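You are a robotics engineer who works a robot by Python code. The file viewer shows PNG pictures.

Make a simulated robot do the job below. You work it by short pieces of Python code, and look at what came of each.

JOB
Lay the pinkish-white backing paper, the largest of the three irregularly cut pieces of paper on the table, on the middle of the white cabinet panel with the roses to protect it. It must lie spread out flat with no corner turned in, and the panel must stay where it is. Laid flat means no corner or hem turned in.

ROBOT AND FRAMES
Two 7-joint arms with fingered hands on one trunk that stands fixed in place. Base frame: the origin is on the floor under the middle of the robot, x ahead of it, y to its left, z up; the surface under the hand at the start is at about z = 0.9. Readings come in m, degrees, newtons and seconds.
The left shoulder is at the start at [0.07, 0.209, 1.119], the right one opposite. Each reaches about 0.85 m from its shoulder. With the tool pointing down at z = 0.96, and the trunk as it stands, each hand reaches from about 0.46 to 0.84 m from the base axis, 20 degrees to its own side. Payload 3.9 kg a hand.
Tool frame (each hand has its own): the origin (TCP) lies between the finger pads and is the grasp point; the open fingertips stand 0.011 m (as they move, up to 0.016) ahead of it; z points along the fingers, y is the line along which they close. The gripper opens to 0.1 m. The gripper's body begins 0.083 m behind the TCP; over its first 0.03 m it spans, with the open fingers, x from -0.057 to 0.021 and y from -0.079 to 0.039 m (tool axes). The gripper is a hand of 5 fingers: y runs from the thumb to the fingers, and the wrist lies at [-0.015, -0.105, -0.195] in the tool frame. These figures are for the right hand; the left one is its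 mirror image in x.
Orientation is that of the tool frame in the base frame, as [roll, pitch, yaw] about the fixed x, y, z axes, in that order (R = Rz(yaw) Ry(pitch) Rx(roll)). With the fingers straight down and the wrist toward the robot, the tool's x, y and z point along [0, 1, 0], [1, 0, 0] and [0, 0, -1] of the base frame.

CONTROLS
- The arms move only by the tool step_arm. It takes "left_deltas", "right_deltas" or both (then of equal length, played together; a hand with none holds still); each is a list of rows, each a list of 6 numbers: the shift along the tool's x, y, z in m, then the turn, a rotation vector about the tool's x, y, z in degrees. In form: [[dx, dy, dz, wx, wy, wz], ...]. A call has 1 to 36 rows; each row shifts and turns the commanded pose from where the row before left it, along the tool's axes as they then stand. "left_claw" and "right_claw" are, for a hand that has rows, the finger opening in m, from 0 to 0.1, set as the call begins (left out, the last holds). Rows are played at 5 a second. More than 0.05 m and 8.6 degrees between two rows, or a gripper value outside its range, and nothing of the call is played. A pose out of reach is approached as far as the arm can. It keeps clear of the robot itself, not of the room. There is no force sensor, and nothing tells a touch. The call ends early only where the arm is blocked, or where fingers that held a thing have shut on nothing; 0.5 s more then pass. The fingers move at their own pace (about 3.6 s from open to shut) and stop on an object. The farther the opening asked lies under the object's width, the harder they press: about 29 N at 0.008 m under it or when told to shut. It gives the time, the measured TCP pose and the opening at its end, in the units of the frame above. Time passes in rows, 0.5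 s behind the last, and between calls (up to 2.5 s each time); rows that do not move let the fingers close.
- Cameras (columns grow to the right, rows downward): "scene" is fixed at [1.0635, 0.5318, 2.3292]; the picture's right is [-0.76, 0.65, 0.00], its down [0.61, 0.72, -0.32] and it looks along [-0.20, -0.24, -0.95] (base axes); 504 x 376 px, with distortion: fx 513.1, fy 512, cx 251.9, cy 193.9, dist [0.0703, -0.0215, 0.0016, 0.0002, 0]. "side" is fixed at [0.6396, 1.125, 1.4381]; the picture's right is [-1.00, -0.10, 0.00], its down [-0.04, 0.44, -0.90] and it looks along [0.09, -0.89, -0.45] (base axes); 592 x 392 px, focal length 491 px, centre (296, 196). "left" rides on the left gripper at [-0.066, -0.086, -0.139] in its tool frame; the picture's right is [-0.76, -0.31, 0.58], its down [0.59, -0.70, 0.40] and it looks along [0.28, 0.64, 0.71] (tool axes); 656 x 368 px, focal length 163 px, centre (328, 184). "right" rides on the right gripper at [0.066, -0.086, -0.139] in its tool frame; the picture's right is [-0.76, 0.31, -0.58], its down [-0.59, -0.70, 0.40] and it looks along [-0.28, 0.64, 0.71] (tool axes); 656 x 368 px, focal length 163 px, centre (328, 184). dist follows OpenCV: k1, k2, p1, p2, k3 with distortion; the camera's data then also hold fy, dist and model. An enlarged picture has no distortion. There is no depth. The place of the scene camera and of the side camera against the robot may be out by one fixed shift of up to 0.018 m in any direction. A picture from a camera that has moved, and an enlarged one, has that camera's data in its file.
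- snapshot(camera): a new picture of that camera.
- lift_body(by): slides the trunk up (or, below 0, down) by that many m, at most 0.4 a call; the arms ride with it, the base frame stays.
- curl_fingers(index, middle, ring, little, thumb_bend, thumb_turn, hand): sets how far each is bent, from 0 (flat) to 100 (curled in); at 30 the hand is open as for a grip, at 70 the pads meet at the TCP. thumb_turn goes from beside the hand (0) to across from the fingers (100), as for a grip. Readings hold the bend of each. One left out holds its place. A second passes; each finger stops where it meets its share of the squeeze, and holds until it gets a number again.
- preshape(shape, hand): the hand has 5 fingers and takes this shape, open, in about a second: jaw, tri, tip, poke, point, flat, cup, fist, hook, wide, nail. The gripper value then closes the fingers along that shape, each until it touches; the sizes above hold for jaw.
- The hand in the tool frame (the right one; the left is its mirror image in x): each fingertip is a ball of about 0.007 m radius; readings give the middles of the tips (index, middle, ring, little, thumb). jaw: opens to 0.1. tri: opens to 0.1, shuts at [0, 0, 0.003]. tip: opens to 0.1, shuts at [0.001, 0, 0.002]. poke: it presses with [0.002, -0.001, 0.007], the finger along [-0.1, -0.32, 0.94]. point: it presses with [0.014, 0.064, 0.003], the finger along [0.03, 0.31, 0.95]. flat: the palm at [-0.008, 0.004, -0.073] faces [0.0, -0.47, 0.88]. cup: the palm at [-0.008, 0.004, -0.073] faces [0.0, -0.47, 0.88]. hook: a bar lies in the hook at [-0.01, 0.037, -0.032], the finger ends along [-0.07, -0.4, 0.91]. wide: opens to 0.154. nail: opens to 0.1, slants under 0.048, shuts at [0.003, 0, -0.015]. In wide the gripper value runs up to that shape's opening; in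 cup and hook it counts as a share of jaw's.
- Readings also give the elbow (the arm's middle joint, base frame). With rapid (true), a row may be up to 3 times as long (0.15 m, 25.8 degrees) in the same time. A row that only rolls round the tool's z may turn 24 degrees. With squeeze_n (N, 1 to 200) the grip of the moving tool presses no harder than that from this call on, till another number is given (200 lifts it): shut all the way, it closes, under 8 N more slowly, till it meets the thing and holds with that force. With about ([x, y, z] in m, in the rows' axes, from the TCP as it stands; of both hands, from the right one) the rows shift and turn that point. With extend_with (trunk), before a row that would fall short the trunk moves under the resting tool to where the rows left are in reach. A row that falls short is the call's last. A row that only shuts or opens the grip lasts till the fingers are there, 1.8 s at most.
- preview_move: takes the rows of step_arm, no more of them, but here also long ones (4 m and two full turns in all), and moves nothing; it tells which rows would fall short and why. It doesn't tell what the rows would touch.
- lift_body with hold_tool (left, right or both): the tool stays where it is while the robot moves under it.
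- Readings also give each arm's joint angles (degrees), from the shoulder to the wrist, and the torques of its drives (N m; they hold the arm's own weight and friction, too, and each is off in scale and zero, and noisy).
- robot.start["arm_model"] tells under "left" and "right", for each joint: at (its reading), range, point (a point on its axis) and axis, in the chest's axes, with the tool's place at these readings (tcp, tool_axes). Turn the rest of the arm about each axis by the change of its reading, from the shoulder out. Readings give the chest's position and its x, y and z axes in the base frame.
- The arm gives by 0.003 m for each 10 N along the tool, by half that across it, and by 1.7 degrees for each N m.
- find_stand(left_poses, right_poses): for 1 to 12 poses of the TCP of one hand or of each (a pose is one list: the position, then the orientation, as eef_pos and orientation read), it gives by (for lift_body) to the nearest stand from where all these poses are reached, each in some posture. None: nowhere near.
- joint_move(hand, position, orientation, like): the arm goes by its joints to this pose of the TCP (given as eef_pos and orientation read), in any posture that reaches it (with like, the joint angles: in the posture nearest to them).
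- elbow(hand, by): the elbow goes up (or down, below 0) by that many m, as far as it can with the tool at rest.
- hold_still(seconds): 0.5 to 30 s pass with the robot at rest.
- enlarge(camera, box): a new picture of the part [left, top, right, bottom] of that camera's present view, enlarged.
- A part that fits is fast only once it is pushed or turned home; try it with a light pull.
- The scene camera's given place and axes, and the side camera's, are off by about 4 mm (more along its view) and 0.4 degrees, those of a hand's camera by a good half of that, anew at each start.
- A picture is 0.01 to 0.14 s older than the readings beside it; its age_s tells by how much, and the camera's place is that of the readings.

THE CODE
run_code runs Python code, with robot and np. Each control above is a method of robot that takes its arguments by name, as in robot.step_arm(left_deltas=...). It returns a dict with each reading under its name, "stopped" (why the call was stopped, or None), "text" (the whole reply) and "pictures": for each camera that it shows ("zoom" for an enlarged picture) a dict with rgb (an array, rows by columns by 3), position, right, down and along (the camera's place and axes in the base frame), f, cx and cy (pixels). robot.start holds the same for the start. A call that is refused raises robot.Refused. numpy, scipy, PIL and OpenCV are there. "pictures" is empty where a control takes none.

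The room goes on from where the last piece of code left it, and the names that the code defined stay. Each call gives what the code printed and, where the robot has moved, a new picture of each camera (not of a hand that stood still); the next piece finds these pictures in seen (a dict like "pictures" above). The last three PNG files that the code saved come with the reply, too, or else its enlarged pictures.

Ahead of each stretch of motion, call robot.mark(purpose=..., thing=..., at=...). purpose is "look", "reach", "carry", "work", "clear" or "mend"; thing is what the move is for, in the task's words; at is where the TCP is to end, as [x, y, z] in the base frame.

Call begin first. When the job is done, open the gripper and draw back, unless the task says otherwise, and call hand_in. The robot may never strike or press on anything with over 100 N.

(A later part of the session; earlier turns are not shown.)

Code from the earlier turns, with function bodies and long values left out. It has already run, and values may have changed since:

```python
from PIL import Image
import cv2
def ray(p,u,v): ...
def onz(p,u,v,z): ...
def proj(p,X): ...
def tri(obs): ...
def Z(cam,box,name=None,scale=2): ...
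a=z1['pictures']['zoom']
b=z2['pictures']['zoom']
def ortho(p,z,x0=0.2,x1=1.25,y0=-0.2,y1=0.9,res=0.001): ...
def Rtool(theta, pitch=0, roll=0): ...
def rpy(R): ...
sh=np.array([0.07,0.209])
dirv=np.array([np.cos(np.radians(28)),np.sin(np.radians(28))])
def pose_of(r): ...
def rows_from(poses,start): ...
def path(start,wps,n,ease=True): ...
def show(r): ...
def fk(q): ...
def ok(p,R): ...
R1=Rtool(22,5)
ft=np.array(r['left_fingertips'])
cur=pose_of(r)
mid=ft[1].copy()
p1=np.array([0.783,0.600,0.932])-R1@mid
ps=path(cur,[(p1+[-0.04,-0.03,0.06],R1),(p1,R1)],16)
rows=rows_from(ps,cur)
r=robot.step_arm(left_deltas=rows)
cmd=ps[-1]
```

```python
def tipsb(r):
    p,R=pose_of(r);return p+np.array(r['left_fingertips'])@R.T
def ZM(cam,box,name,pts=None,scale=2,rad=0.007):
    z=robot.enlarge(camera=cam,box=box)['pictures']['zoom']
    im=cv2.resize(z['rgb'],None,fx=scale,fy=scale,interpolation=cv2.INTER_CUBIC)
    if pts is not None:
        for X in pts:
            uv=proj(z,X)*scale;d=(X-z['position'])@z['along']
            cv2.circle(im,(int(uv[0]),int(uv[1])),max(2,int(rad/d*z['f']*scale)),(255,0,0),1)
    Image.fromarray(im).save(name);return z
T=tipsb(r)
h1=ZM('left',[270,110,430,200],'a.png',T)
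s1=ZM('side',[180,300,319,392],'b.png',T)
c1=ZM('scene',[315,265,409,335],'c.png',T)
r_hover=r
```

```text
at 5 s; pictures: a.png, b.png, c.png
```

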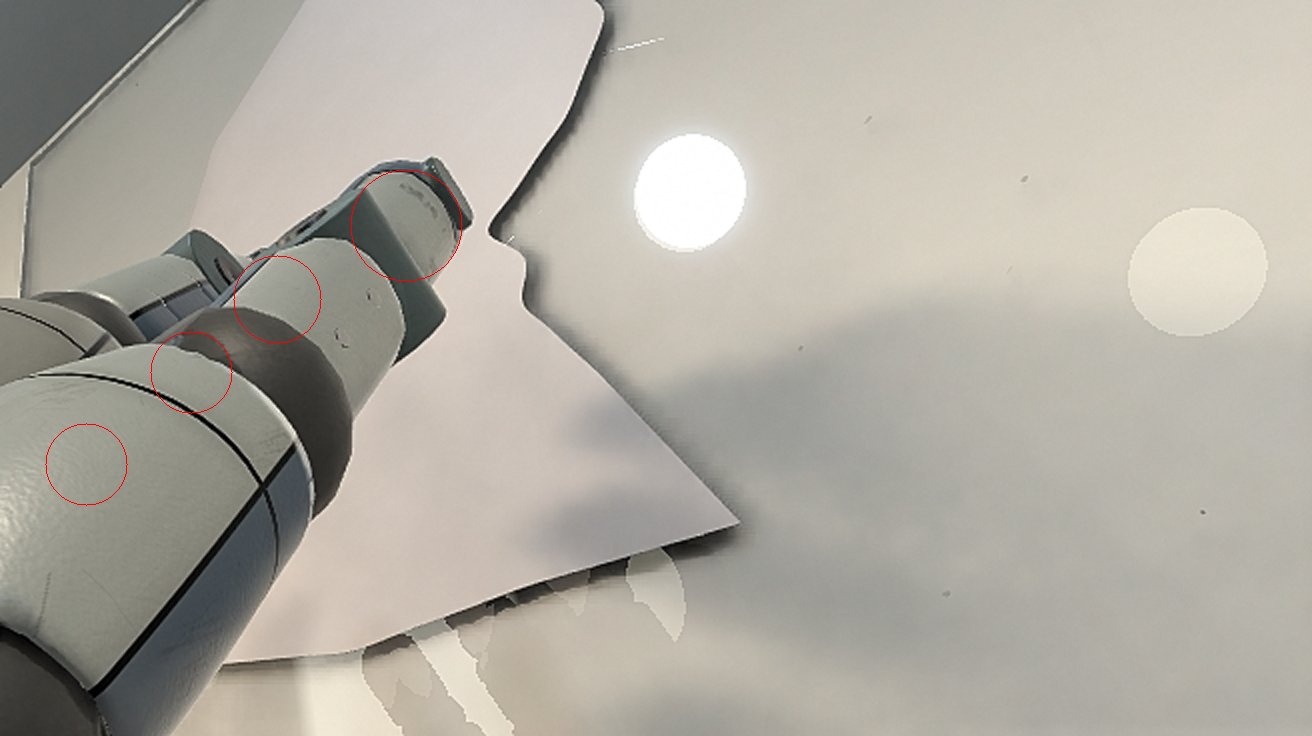

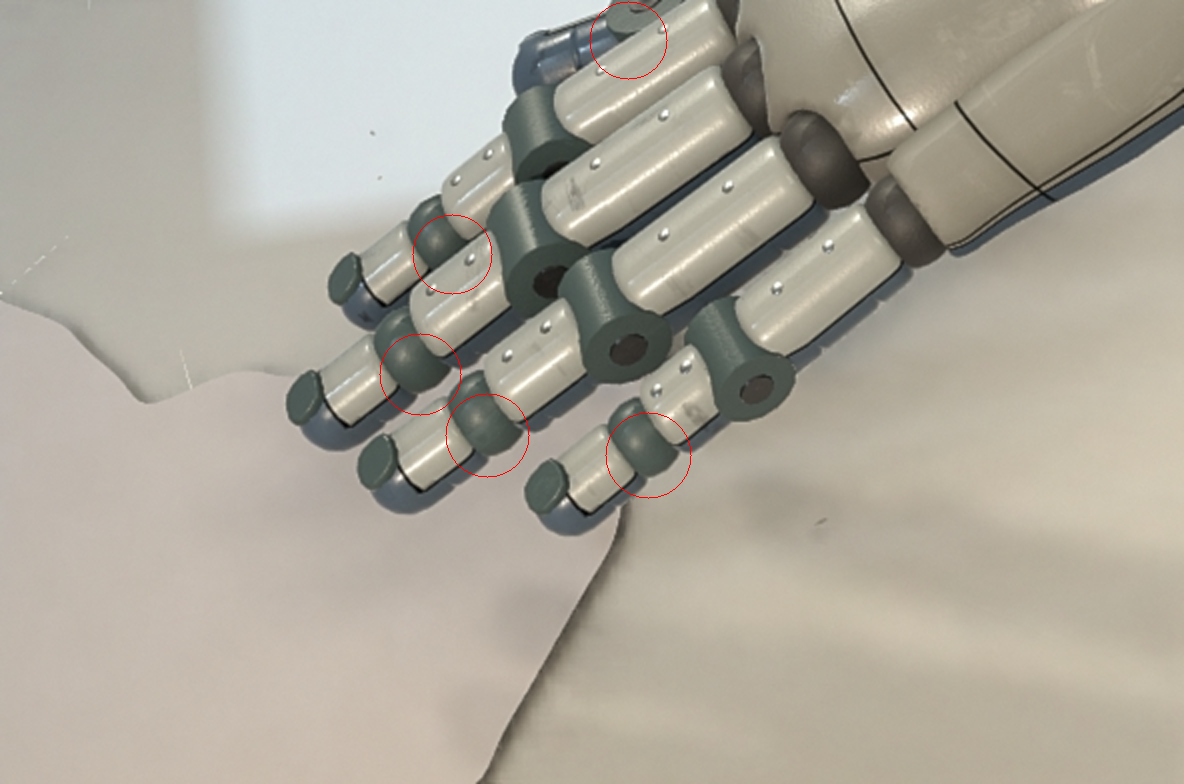

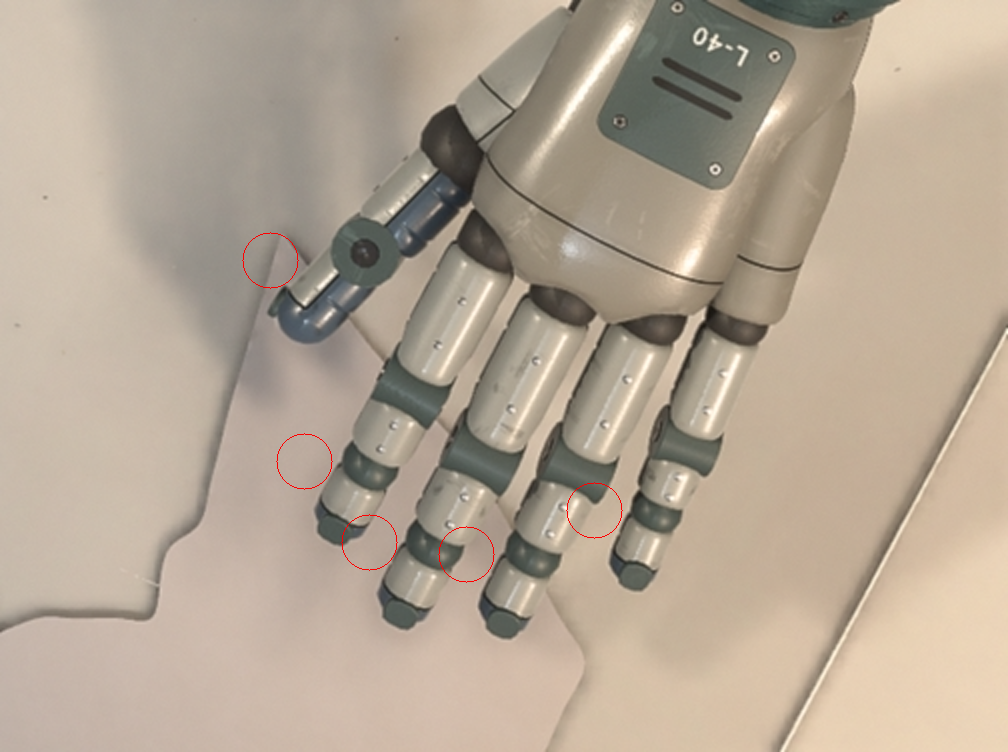

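```python
def off(z,uvs,T):
    o=[]
    for uv,X in zip(uvs,T):
        c_,d=ray(z,uv[0]/2,uv[1]/2);v=X-c_;o.append(v-d*(v@d))
    print(np.array(o));return np.mean(o,0)
OFF={'side':off(s1,[(368,293),(333,410),(405,475),(570,497),(548,68)],T),'scene':off(c1,[(343,515),(407,598),(506,607),(637,563),(306,315)],T),'left':np.zeros(3),'right':np.zeros(3)}
def C(z,cam):
    z=dict(z);z['position']=np.array(z['position'])+OFF[cam];return z
print('tip',tri([(C(a,'scene'),290,70),(C(b,'side'),503,249),(h1,739/2,521/2)]))
print('notch2',tri([(C(c1,'scene'),153/2,618/2),(C(s1,'side'),148/2,403/2),(h1,489/2,233/2)]))
print('bend',tri([(C(a,'scene'),355,147),(C(b,'side'),484,325),(h1,360/2,649/2)]))
print('speck1',tri([(C(c1,'scene'),45/2,325/2),(C(s1,'side'),379/2,177/2),(h1,1024/2,179/2)]))
for uv in [(45,325),(45,197),(397,39),(174,265),(897,70)]:
    X=onz(C(c1,'scene'),uv[0]/2,uv[1]/2,0.902);print(uv,X,proj(h1,X)*2,proj(C(s1,'side'),X)*2)
```

```text
[[-0.0135 -0.0071  0.0033]
 [-0.0135 -0.0068  0.0027]
 [-0.0124 -0.0068  0.0031]
 [-0.0116 -0.0064  0.0036]
 [-0.0137 -0.0055  0.0027]]
[[-0.0018 -0.0153 -0.0003]
 [-0.0022 -0.0156 -0.0005]
 [-0.0016 -0.0151 -0.0008]
 [-0.0012 -0.0155 -0.001 ]
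 [-0.0024 -0.0152  0.0003]]
tip (array([0.7419, 0.5188, 0.9016]), [0.0016, 0.0009, 0.0011])
notch2 (array([0.8321, 0.5677, 0.9001]), [0.0004, 0.0001, 0.0004])
bend (array([0.744 , 0.592 , 0.9009]), [0.0026, 0.0017, 0.0026])
speck1 (array([0.8048, 0.4869, 0.8831]), [0.01, 0.0052, 0.0094])
(45, 325) [0.804  0.4962 0.902 ] [854.4766 142.3492] [391.3865 140.8357]
(45, 197) [0.782  0.4723 0.902 ] [1042.1571  163.9063] [527.5601  68.1295]
(397, 39) [0.6848 0.5012 0.902 ] [931.7122 902.2865] [1001.4184  198.7035]
(174, 265) [0.7685 0.5064 0.902 ] [813.5213 339.999 ] [561.9877 188.0597]
(897, 70) [0.5918 0.5904 0.902 ] [ 206.7461 1928.7496] [1498.7287  591.2359]
at 5 s; pictures: none, as the robot has not moved
```

```python
def go(wps,n,claw=None,ease=True,check=True,**kw):
    global cmd,r
    ps=path(cmd,wps,n,ease);rows=rows_from(ps,cmd)
    if check:
        t=robot.preview_move(left_deltas=rows)['text']
        if not t.startswith('every row'): print(t);raise RuntimeError('reach')
    if claw is not None: kw['left_claw']=claw
    r=robot.step_arm(left_deltas=rows,**kw);cmd=ps[-1];show(r);print('cmd',cmd[0])
    return r
robot.mark(purpose='reach',thing='pinkish-white backing paper',at=list(cmd[0]+[0,0,-0.030]))
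go([(cmd[0]+[0,0,-0.030],R1)],5)
T=tipsb(r)
h2=ZM('left',[270,90,430,180],'a.png',T)
s2=ZM('side',[180,300,319,392],'b.png',T-OFF['side'])
```

```text
stopped None
t 6.1
left_eef_pos [0.6992, 0.5526, 0.8756]
left_orientation [175.1, -0.1, 112.1]
left_opening 0.0
left_bend [0.0, 0.0, 0.0, 0.0, 70.0, 0.0]
left_fingertips [[-0.0112, 0.0925, -0.0268], [0.0113, 0.1018, -0.0217], [0.0332, 0.0945, -0.0268], [0.0551, 0.073, -0.0385], [-0.0404, 0.0561, -0.045]]
left_joint angles [81.5, 55.1, 94.3, 44.1, -88.8, -51.0, 29.4]
left_joint torques [15.76, 2.2, 6.7, 0.34, -0.13, 0.61, -0.03]
left_elbow [0.256, 0.4303, 1.0936]
chest position [-0.0001, -0.0006, 1.1179]
tips base
 [[0.7867 0.576  0.9102]
 [0.7872 0.6005 0.9059]
 [0.7718 0.6179 0.9104]
 [0.7428 0.6297 0.9203]
 [0.7627 0.5347 0.9252]]
cmd [0.699  0.5543 0.8765]
at 6 s; pictures: scene, left, side, a.png, b.png
```

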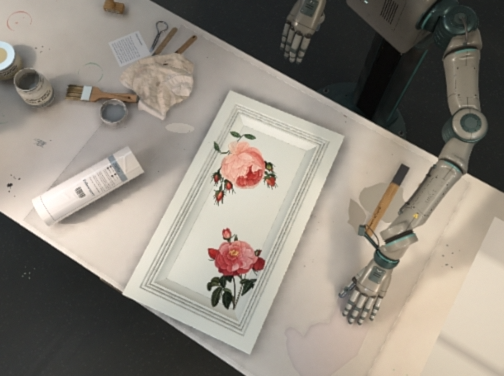

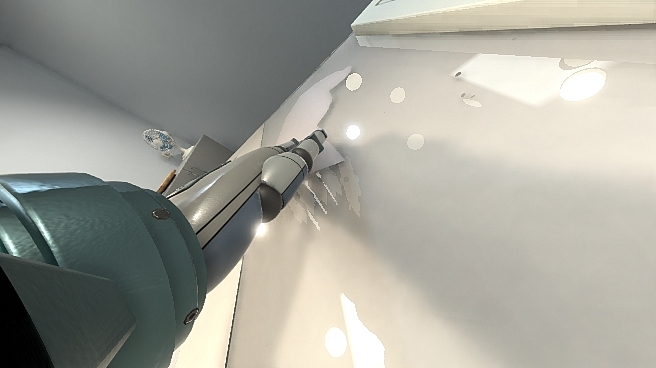

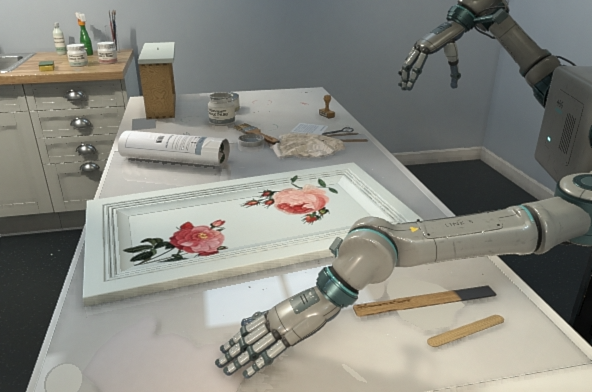

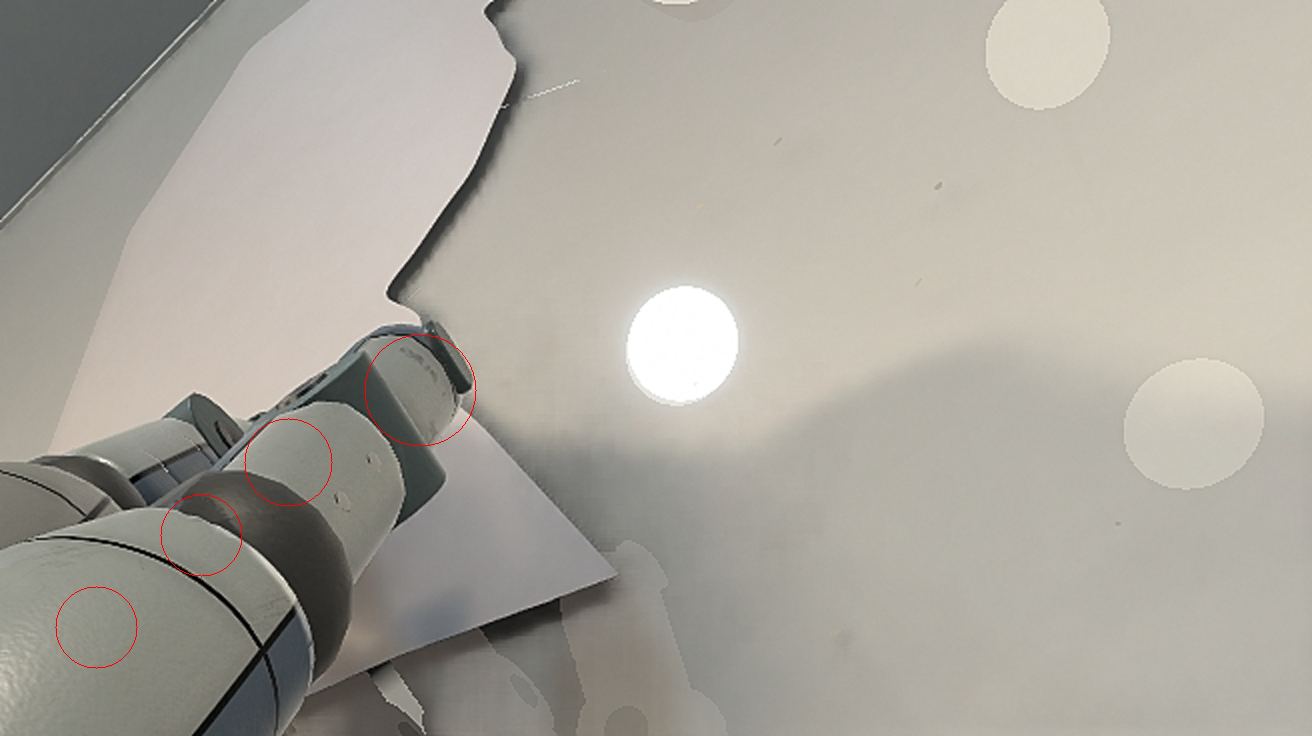

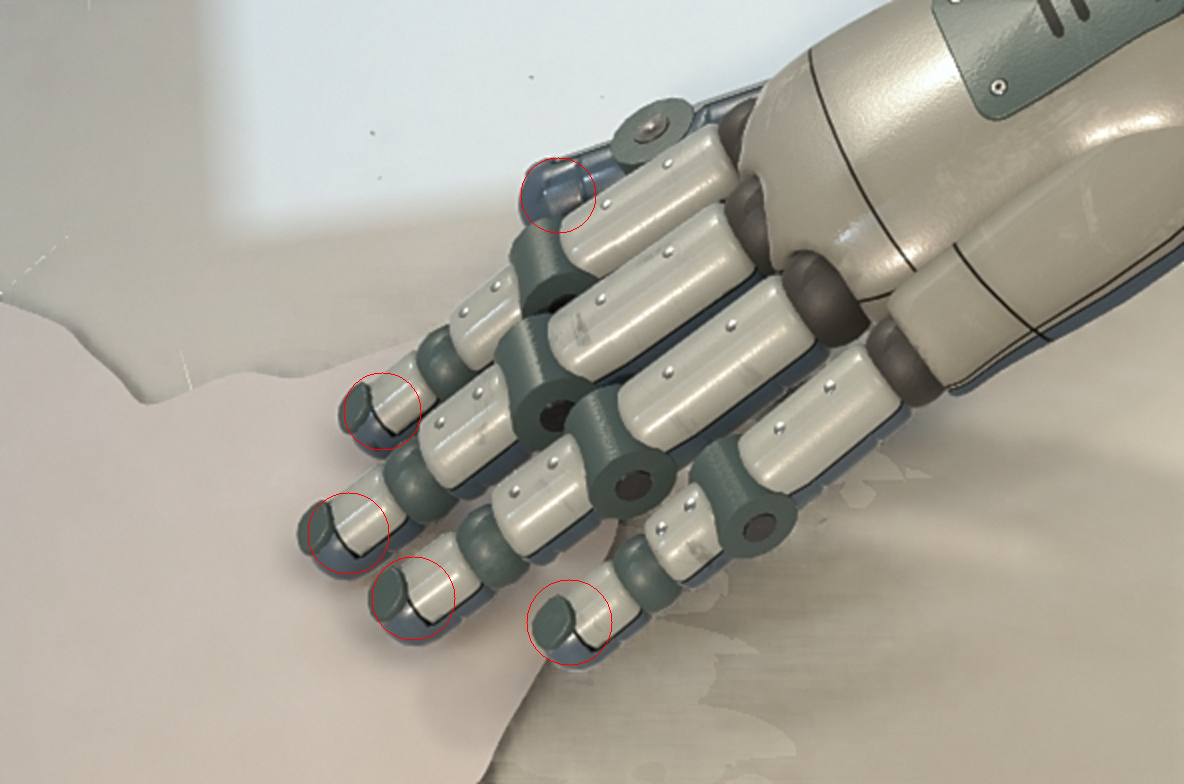

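```python
for u1,u2 in [((1024,179),(938,186)),((868,120),(778,142)),((1202,512),(1117,523)),((739,521),(617,574)),((489,233),(387,294))]:
    print(tri([(h1,u1[0]/2,u1[1]/2),(h2,u2[0]/2,u2[1]/2)]))
print('with side')
for u1,u2,u3 in [((1024,179),(938,186),(531,77)),((868,120),(778,142),(372,133)),((489,233),(387,294),(148,404))]:
    print(tri([(h1,u1[0]/2,u1[1]/2),(h2,u2[0]/2,u2[1]/2),(C(s2,'side'),u3[0]/2,u3[1]/2)]))
print(h1['position'],h2['position'],h1['along'],h2['along'])
def Jz(r,pt):
    tcp,pts,axs=fk(r['left_joint angles']);pt=np.array(pt)-np.array(r['chest position'])
    return np.cross(axs,pt-pts)
print(Jz(r,T[1]).T)
for i in range(3):
    s=robot.snapshot(camera='side');print({k:v for k,v in s.items() if k not in('pictures',)})
```

```text
(array([0.7782, 0.4745, 0.9044]), [0.0001, 0.0001])
(array([0.8049, 0.4931, 0.9039]), [0.0001, 0.0001])
(array([0.7202, 0.4662, 0.9042]), [0.0001, 0.0001])
(array([0.7404, 0.5191, 0.9041]), [0.0003, 0.0003])
(array([0.8259, 0.5647, 0.9043]), [0.0, 0.0])
with side
(array([0.7808, 0.4749, 0.9022]), [0.0002, 0.0003, 0.0001])
(array([0.8084, 0.4938, 0.9015]), [0.0003, 0.0002, 0.0])
(array([0.832 , 0.5682, 0.9005]), [0.0004, 0.0005, 0.0001])
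[0.6326 0.4562 1.0371] [0.6327 0.4554 1.0088] [ 0.5424  0.5262 -0.6549] [ 0.5424  0.5254 -0.6555]
[[ 0.212  -0.3881  0.1407  0.1802  0.0222  0.1386 -0.02  ]
 [ 0.      0.7408 -0.0593 -0.5436 -0.1313 -0.0312  0.0584]
 [ 0.7173  0.058   0.3663  0.0078 -0.0378  0.1698  0.0032]]
{'stopped': None, 'text': 'taken', 'taken': ''}
{'stopped': None, 'text': 'taken', 'taken': ''}
{'stopped': None, 'text': 'taken', 'taken': ''}
at 6 s; pictures: none, as the robot has not moved
```

```python
go([(cmd[0]+[0,0,-0.003],R1)],1)
T=tipsb(r)
s3=ZM('side',[180,300,319,392],'b.png',T-OFF['side'])
```

```text
stopped None
t 6.8
left_eef_pos [0.6997, 0.553, 0.8739]
left_orientation [174.9, -0.2, 112.1]
left_opening 0.0
left_bend [0.0, 0.0, 0.0, 0.0, 70.0, 0.0]
left_fingertips [[-0.0112, 0.0925, -0.0268], [0.0112, 0.1029, -0.0229], [0.0332, 0.0945, -0.0268], [0.0551, 0.073, -0.0385], [-0.0404, 0.0561, -0.045]]
left_joint angles [81.3, 55.1, 94.1, 44.2, -89.0, -50.5, 29.5]
left_joint torques [15.17, 2.61, 6.24, 0.43, -0.18, 0.51, 0.02]
left_elbow [0.256, 0.4303, 1.0936]
chest position [-0.0005, -0.0008, 1.1179]
tips base
 [[0.7871 0.5763 0.9088]
 [0.7886 0.6011 0.9059]
 [0.7723 0.6182 0.9091]
 [0.7432 0.63   0.9189]
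 [0.763  0.5349 0.9236]]
cmd [0.699  0.5543 0.8735]
at 7 s; pictures: scene, side, b.png
```

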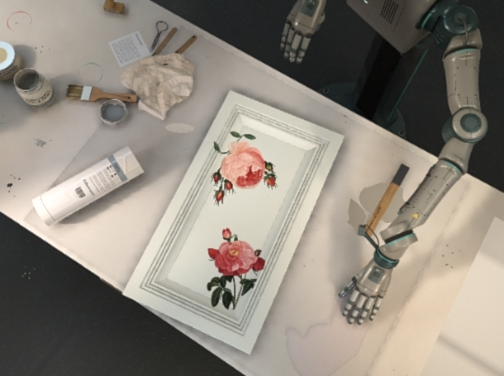

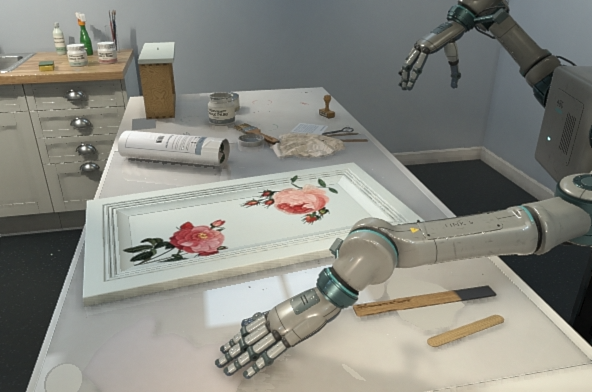

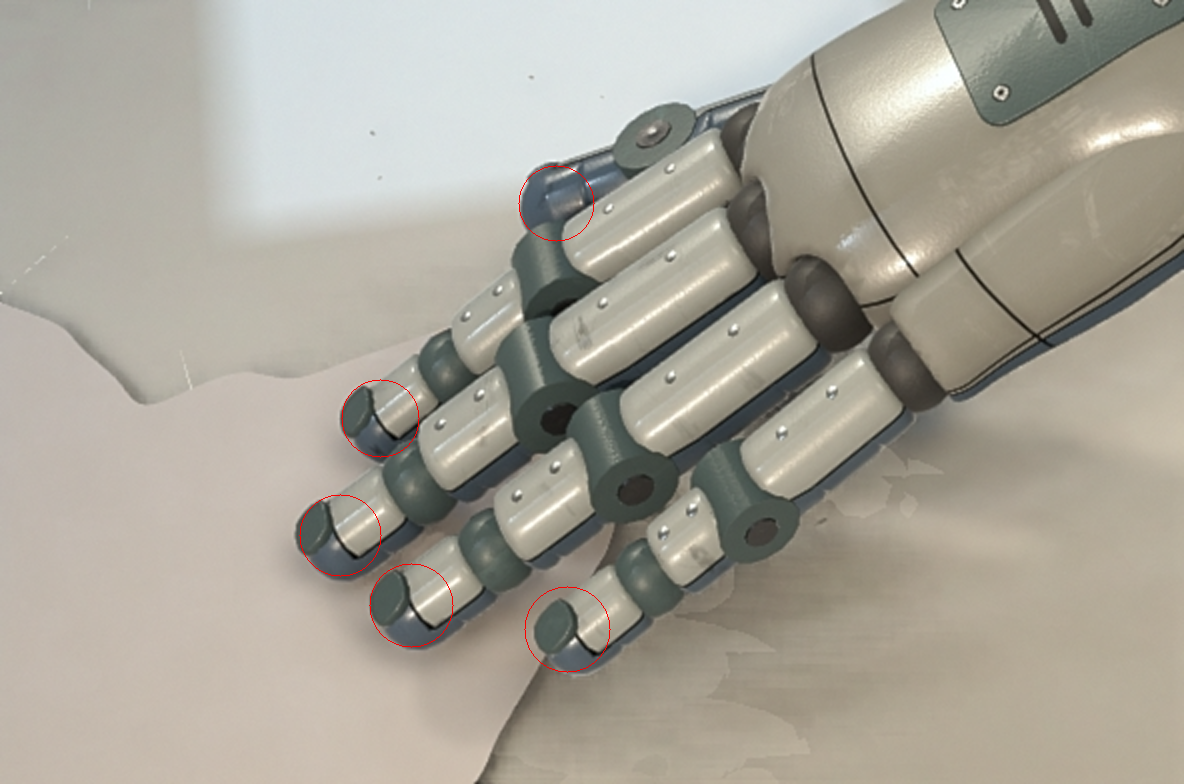

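```python
p_drag0=cmd[0].copy();D=np.array([-0.122,-0.022,0])
robot.mark(purpose='work',thing='pinkish-white backing paper',at=list(p_drag0+D))
go([(p_drag0+0.25*D+[0,0,-0.001],R1)],4)
T=tipsb(r)
s4=ZM('side',[70,240,300,392],'b.png')
c4=ZM('scene',[270,250,439,376],'c.png')
```

```text
stopped None
t 8.1
left_eef_pos [0.6687, 0.5494, 0.8729]
left_orientation [174.6, 0.0, 112.2]
left_opening 0.0
left_bend [0.0, 0.0, 0.0, 0.0, 70.0, 0.0]
left_fingertips [[-0.0112, 0.0925, -0.0268], [0.0112, 0.1029, -0.0242], [0.0332, 0.0945, -0.0268], [0.0551, 0.073, -0.0385], [-0.0404, 0.0561, -0.045]]
left_joint angles [81.9, 64.6, 91.3, 59.5, -93.5, -50.2, 38.2]
left_joint torques [13.27, 2.53, 6.84, 0.12, -0.08, -0.02, 0.02]
left_elbow [0.2182, 0.4573, 1.0995]
chest position [-0.0004, -0.0009, 1.1179]
tips base
 [[0.7559 0.5729 0.9083]
 [0.7572 0.5976 0.9067]
 [0.7409 0.6147 0.9085]
 [0.7118 0.6265 0.9181]
 [0.7318 0.5315 0.923 ]]
cmd [0.6685 0.5488 0.8725]
at 8 s; pictures: scene, left, side, b.png, c.png
```

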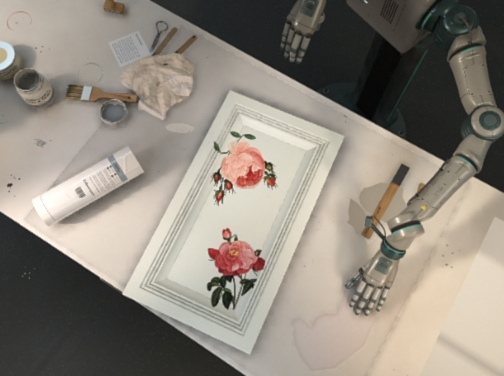

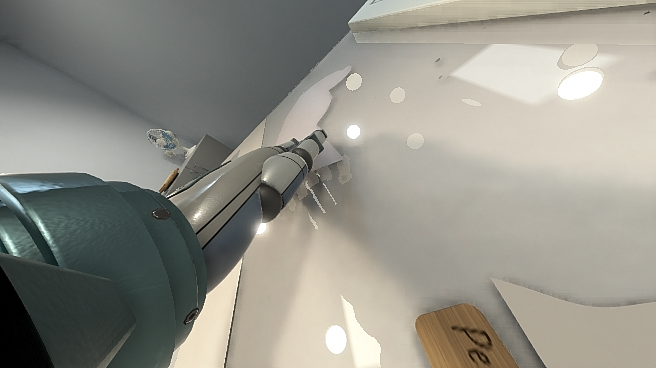

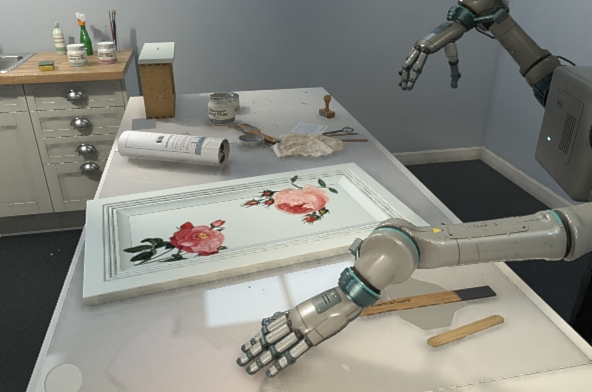

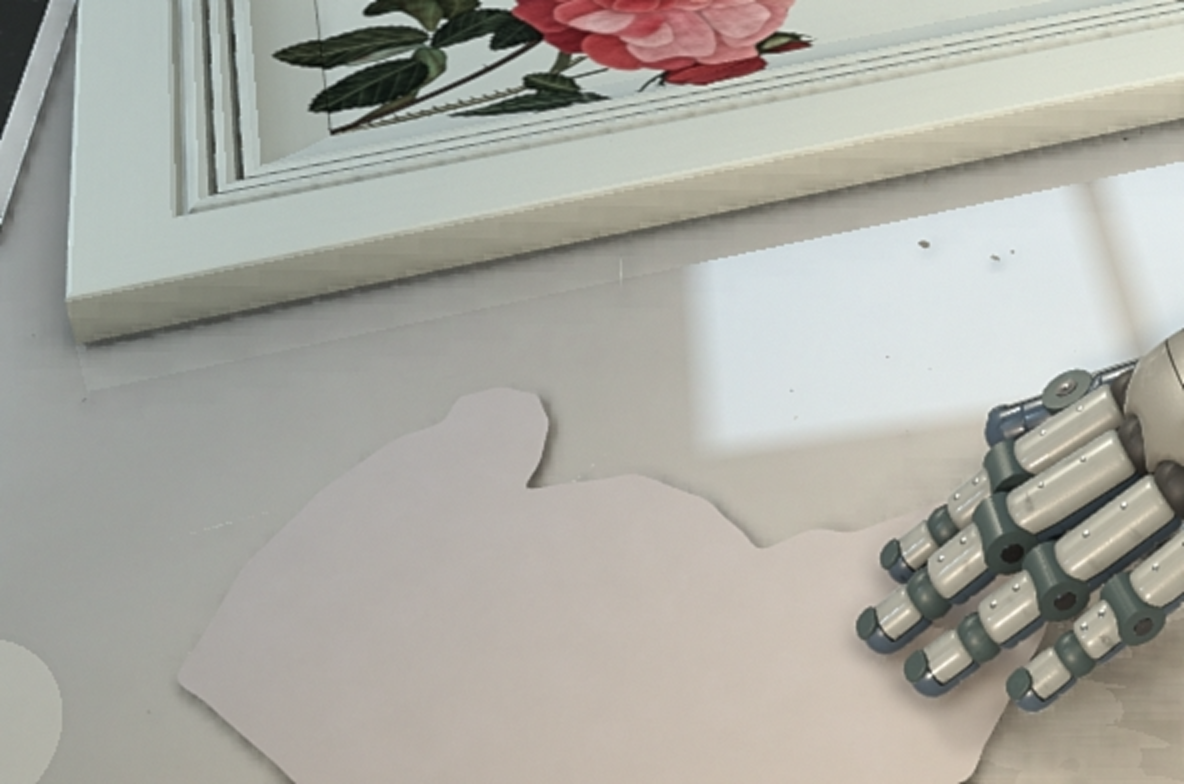

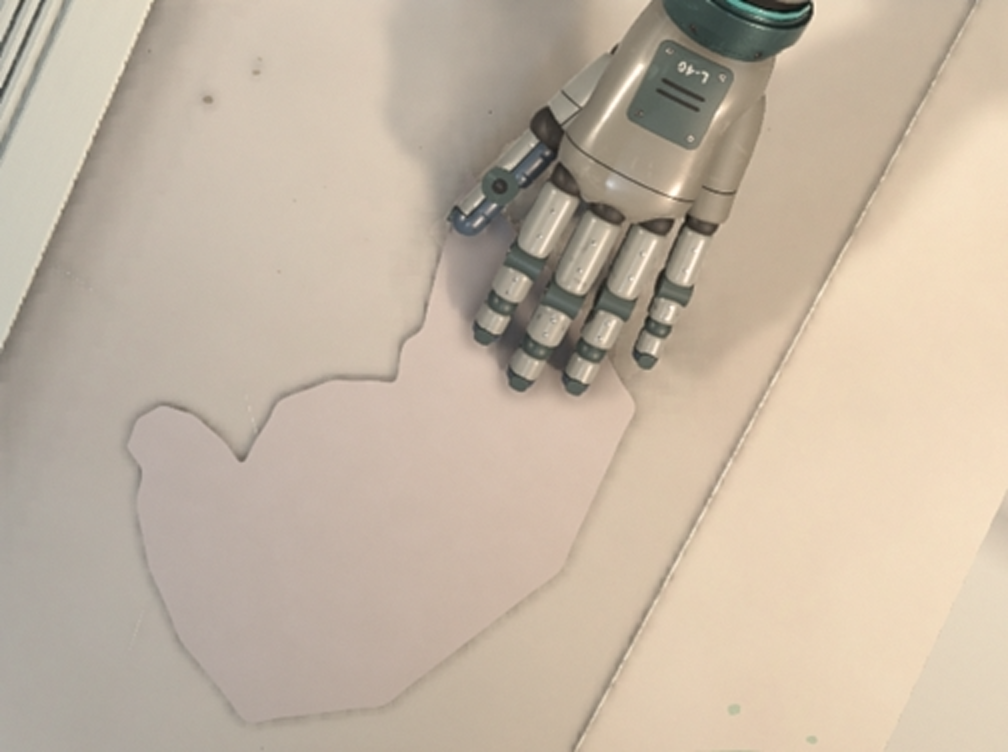

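```python
go([(p_drag0+D+[0,0,-0.001],R1)],8)
s5=ZM('side',[130,240,360,392],'b.png')
c5=ZM('scene',[280,220,449,346],'c.png')
h5=ZM('left',[230,50,450,260],'a.png')
```

```text
stopped None
t 10.1
left_eef_pos [0.5772, 0.5319, 0.8754]
left_orientation [174.3, 0.0, 112.1]
left_opening 0.0
left_bend [0.0, 0.0, 0.0, 0.0, 70.0, 0.0]
left_fingertips [[-0.0112, 0.0925, -0.0268], [0.0107, 0.1018, -0.0218], [0.0332, 0.0945, -0.0268], [0.0551, 0.073, -0.0385], [-0.0404, 0.0561, -0.045]]
left_joint angles [83.5, 85.2, 87.3, 89.2, -102.5, -51.5, 52.3]
left_joint torques [8.58, 1.45, 7.67, -0.16, 0.15, -0.21, -0.08]
left_elbow [0.1229, 0.4937, 1.1113]
chest position [-0.0008, -0.0013, 1.1192]
tips base
 [[0.6642 0.5552 0.9113]
 [0.665  0.5791 0.9072]
 [0.6494 0.597  0.9115]
 [0.6202 0.6088 0.921 ]
 [0.64   0.5138 0.9257]]
cmd [0.577  0.5323 0.8725]
at 10 s; pictures: scene, left, side, b.png, c.png, a.png
```

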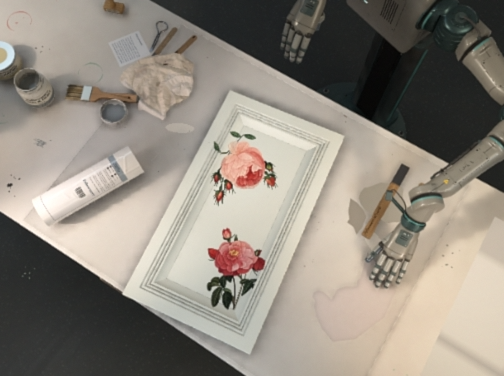

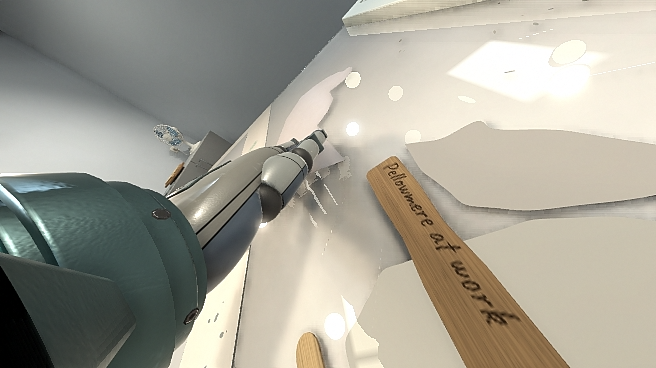

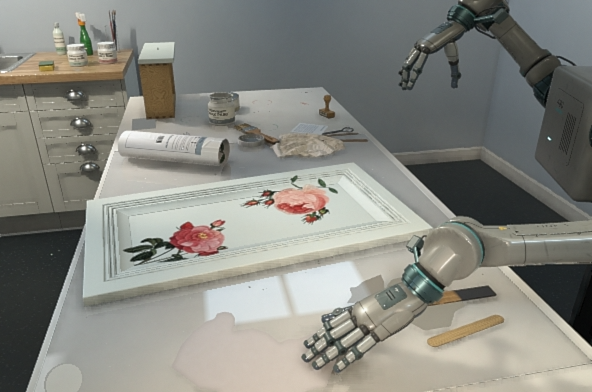

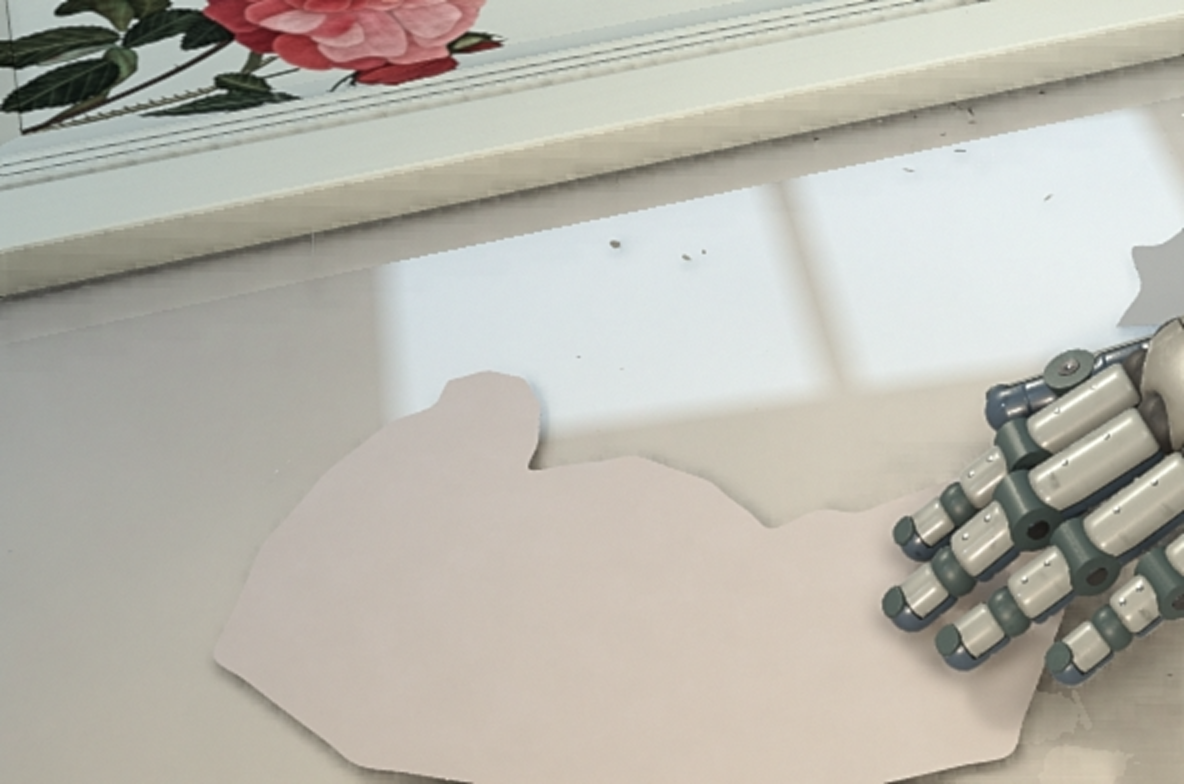

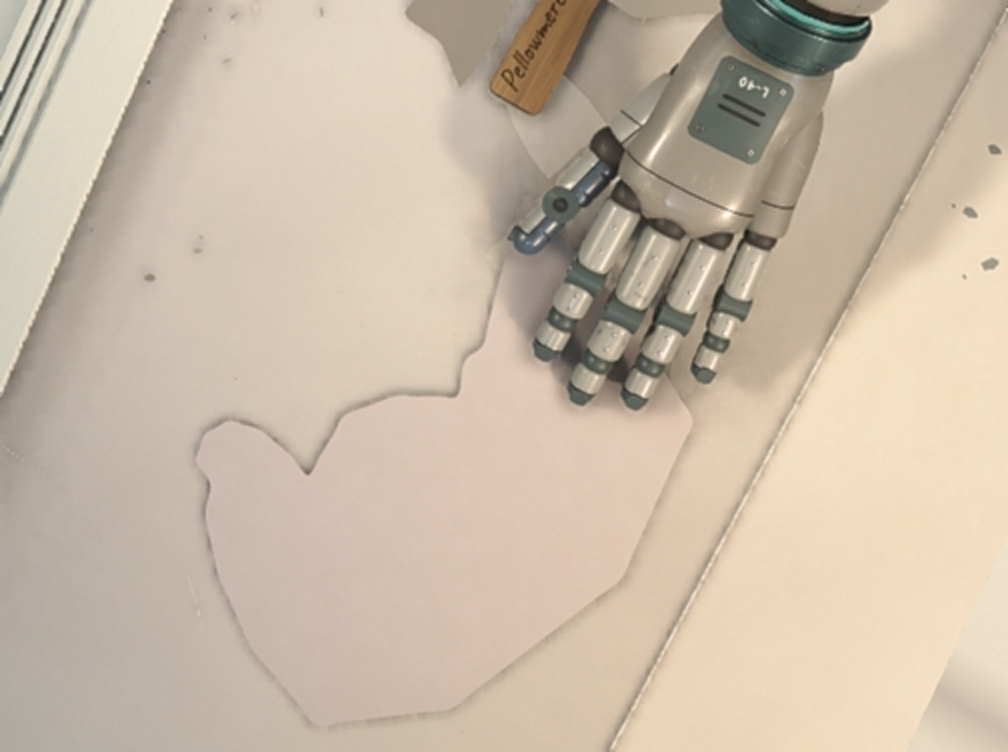

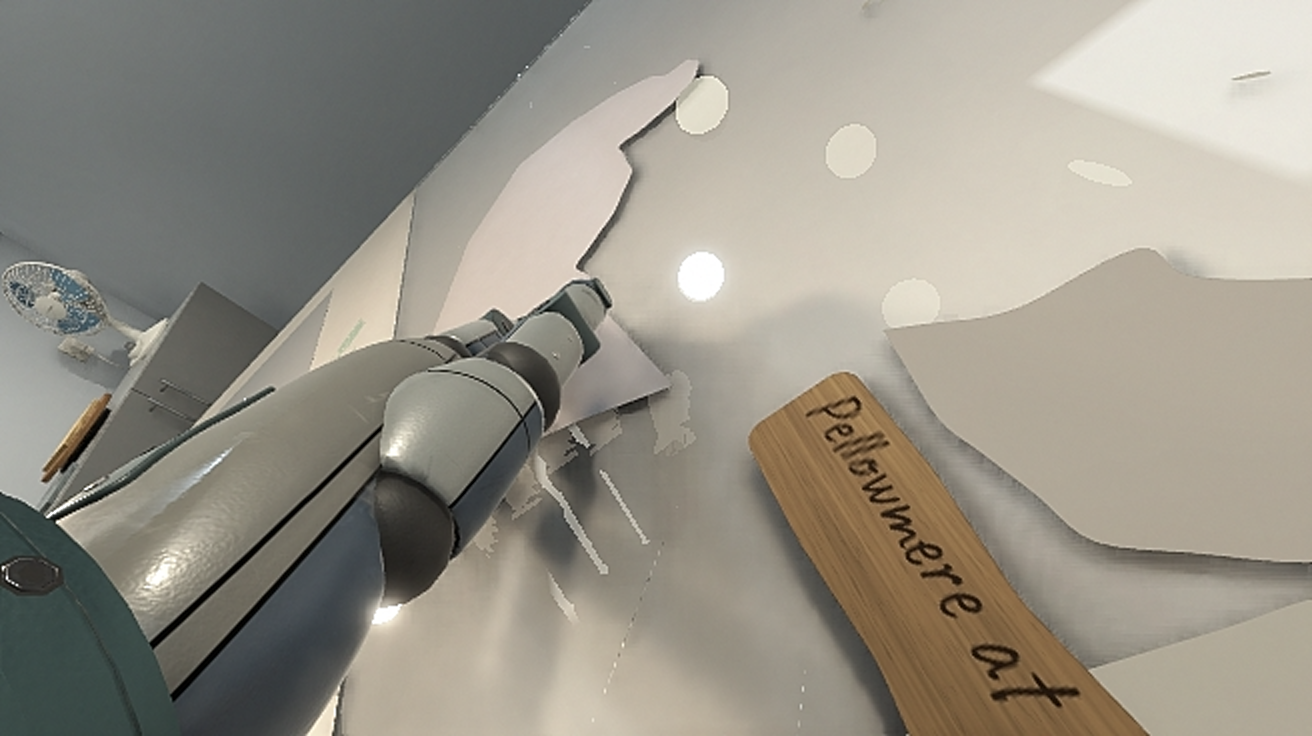

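```python
cc=C(c5,'scene')
uvs=[(509,231),(641,330),(692,418),(622,580),(453,709),(320,725),(250,645),(222,575),(208,520),(211,483),(196,458),(203,433),(230,421),(262,431),(310,473),(341,414),(400,396),(458,397),(464,358),(482,347)]
OL=np.array([onz(cc,u/2,v/2,0.9)[:2] for u,v in uvs])
def polyinfo(P):
    m=cv2.moments((P*1000).astype(np.float32));return m['m00']/1e6,np.array([m['m10'],m['m01']])/m['m00']/1000,np.degrees(0.5*np.arctan2(2*m['mu11'],m['mu20']-m['mu02']))
print(OL,polyinfo(OL),onz(h5,670/2,386/2,0.9))
R2=Rtool(10,0,7)
pg=np.array([0.676,0.586,0.914])
robot.mark(purpose='reach',thing='pinkish-white backing paper',at=list(pg))
go([(cmd[0]+[0,0,0.022],R1),(pg+[0,0,0.034],R2)],9)
r=robot.preshape(shape='jaw',hand='left');show(r)
```

```text
[[0.6368 0.5045]
 [0.6225 0.5776]
 [0.6334 0.6216]
 [0.7095 0.6526]
 [0.8071 0.6438]
 [0.8573 0.6104]
 [0.8576 0.5647]
 [0.8464 0.5338]
 [0.8347 0.5116]
 [0.8224 0.5002]
 [0.82   0.4874]
 [0.8099 0.4811]
 [0.7967 0.4851]
 [0.7886 0.498 ]
 [0.7848 0.5262]
 [0.7555 0.5158]
 [0.7291 0.5273]
 [0.709  0.545 ]
 [0.6943 0.5338]
 [0.6844 0.5355]] (0.027542265199548565, array([0.7445, 0.5785]), np.float64(-5.0744417135222974)) [0.6221 0.5018 0.9   ]
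stopped None
t 12.4
left_eef_pos [0.6761, 0.5847, 0.9476]
left_orientation [179.9, -7.0, 99.6]
left_opening 0.0
left_bend [0.0, 0.0, 0.0, 0.0, 70.0, 0.0]
left_fingertips [[-0.0112, 0.0925, -0.0268], [0.0107, 0.1018, -0.0218], [0.0332, 0.0945, -0.0268], [0.0551, 0.073, -0.0385], [-0.0404, 0.0561, -0.045]]
left_joint angles [89.1, 53.9, 98.9, 35.7, -79.0, -66.5, 7.0]
left_joint torques [16.28, 0.98, 5.6, 1.2, 0.01, 0.65, 0.03]
left_elbow [0.263, 0.4261, 1.1201]
chest position [0.0001, -0.0008, 1.1184]
tips base
 [[0.7697 0.5859 0.973 ]
 [0.7751 0.6095 0.9707]
 [0.7643 0.6297 0.9784]
 [0.7397 0.6461 0.9927]
 [0.7389 0.5491 0.9874]]
cmd [0.676 0.586 0.948]
stopped None
t 13.3
left_eef_pos [0.6758, 0.5853, 0.9479]
left_orientation [179.8, -7.0, 99.7]
left_opening 0.1
left_bend [29.0, 29.0, 26.0, 26.0, 12.0, 81.0]
left_fingertips [[-0.0062, 0.0584, -0.0012], [0.0109, 0.0597, 0.0023], [0.0277, 0.0619, -0.0016], [0.0448, 0.0557, -0.0219], [-0.0081, -0.0494, 0.0069]]
left_joint angles [89.1, 54.1, 98.8, 36.1, -79.2, -66.3, 7.3]
left_joint torques [16.26, 0.62, 5.95, 0.97, 0.02, 0.46, -0.05]
left_elbow [0.2625, 0.4253, 1.1205]
chest position [-0.0, -0.0007, 1.1184]
tips base
 [[0.7344 0.5889 0.9485]
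 [0.7328 0.6063 0.9472]
 [0.7322 0.6226 0.9531]
 [0.7236 0.6358 0.9753]
 [0.6283 0.5699 0.9399]]
at 13 s; pictures: scene, left, side
```

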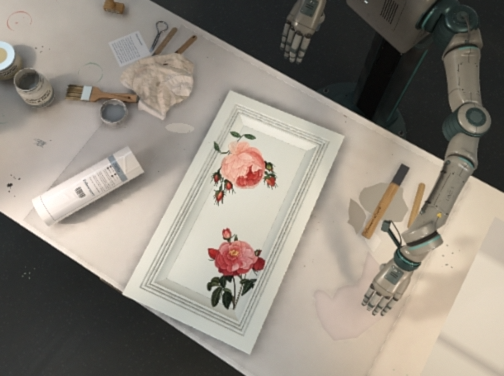

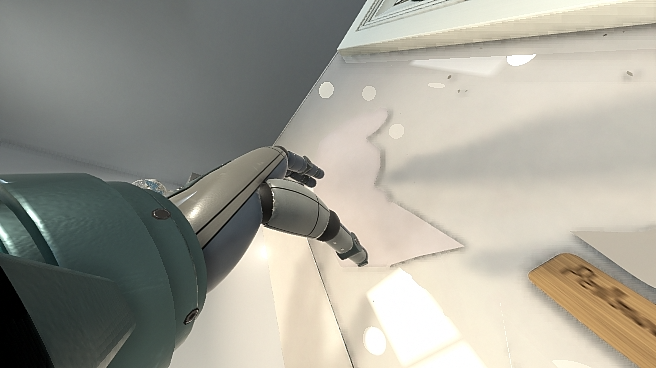

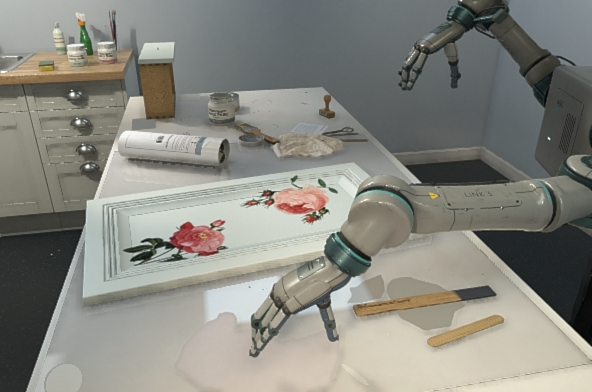

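```python
pg=np.array([0.677,0.588,0.923])
go([(pg,R2)],7,claw=0.064)
T=tipsb(r)
h6=ZM('left',[230,80,500,290],'a.png',T)
s6=ZM('side',[160,250,374,392],'b.png')
```

```text
stopped None
t 15.1
left_eef_pos [0.6782, 0.5864, 0.9226]
left_orientation [179.8, -7.0, 99.7]
left_opening 0.0634
left_bend [44.0, 45.0, 44.0, 45.0, 45.0, 99.0]
left_fingertips [[-0.0062, 0.0386, 0.0037], [0.0114, 0.039, 0.0034], [0.0275, 0.0389, -0.0003], [0.0428, 0.0396, -0.0144], [-0.0002, -0.0387, 0.0037]]
left_joint angles [86.7, 53.2, 97.9, 34.3, -78.3, -62.7, 5.1]
left_joint torques [16.09, 1.5, 5.65, 1.15, 0.03, 0.55, 0.02]
left_elbow [0.2666, 0.4224, 1.1135]
chest position [-0.0001, -0.0007, 1.1184]
tips base
 [[0.7172 0.5873 0.9183]
 [0.7147 0.6045 0.9207]
 [0.712  0.6198 0.9264]
 [0.7103 0.6332 0.9422]
 [0.64   0.5801 0.9188]]
cmd [0.677 0.588 0.923]
at 15 s; pictures: scene, left, side, a.png, b.png
```

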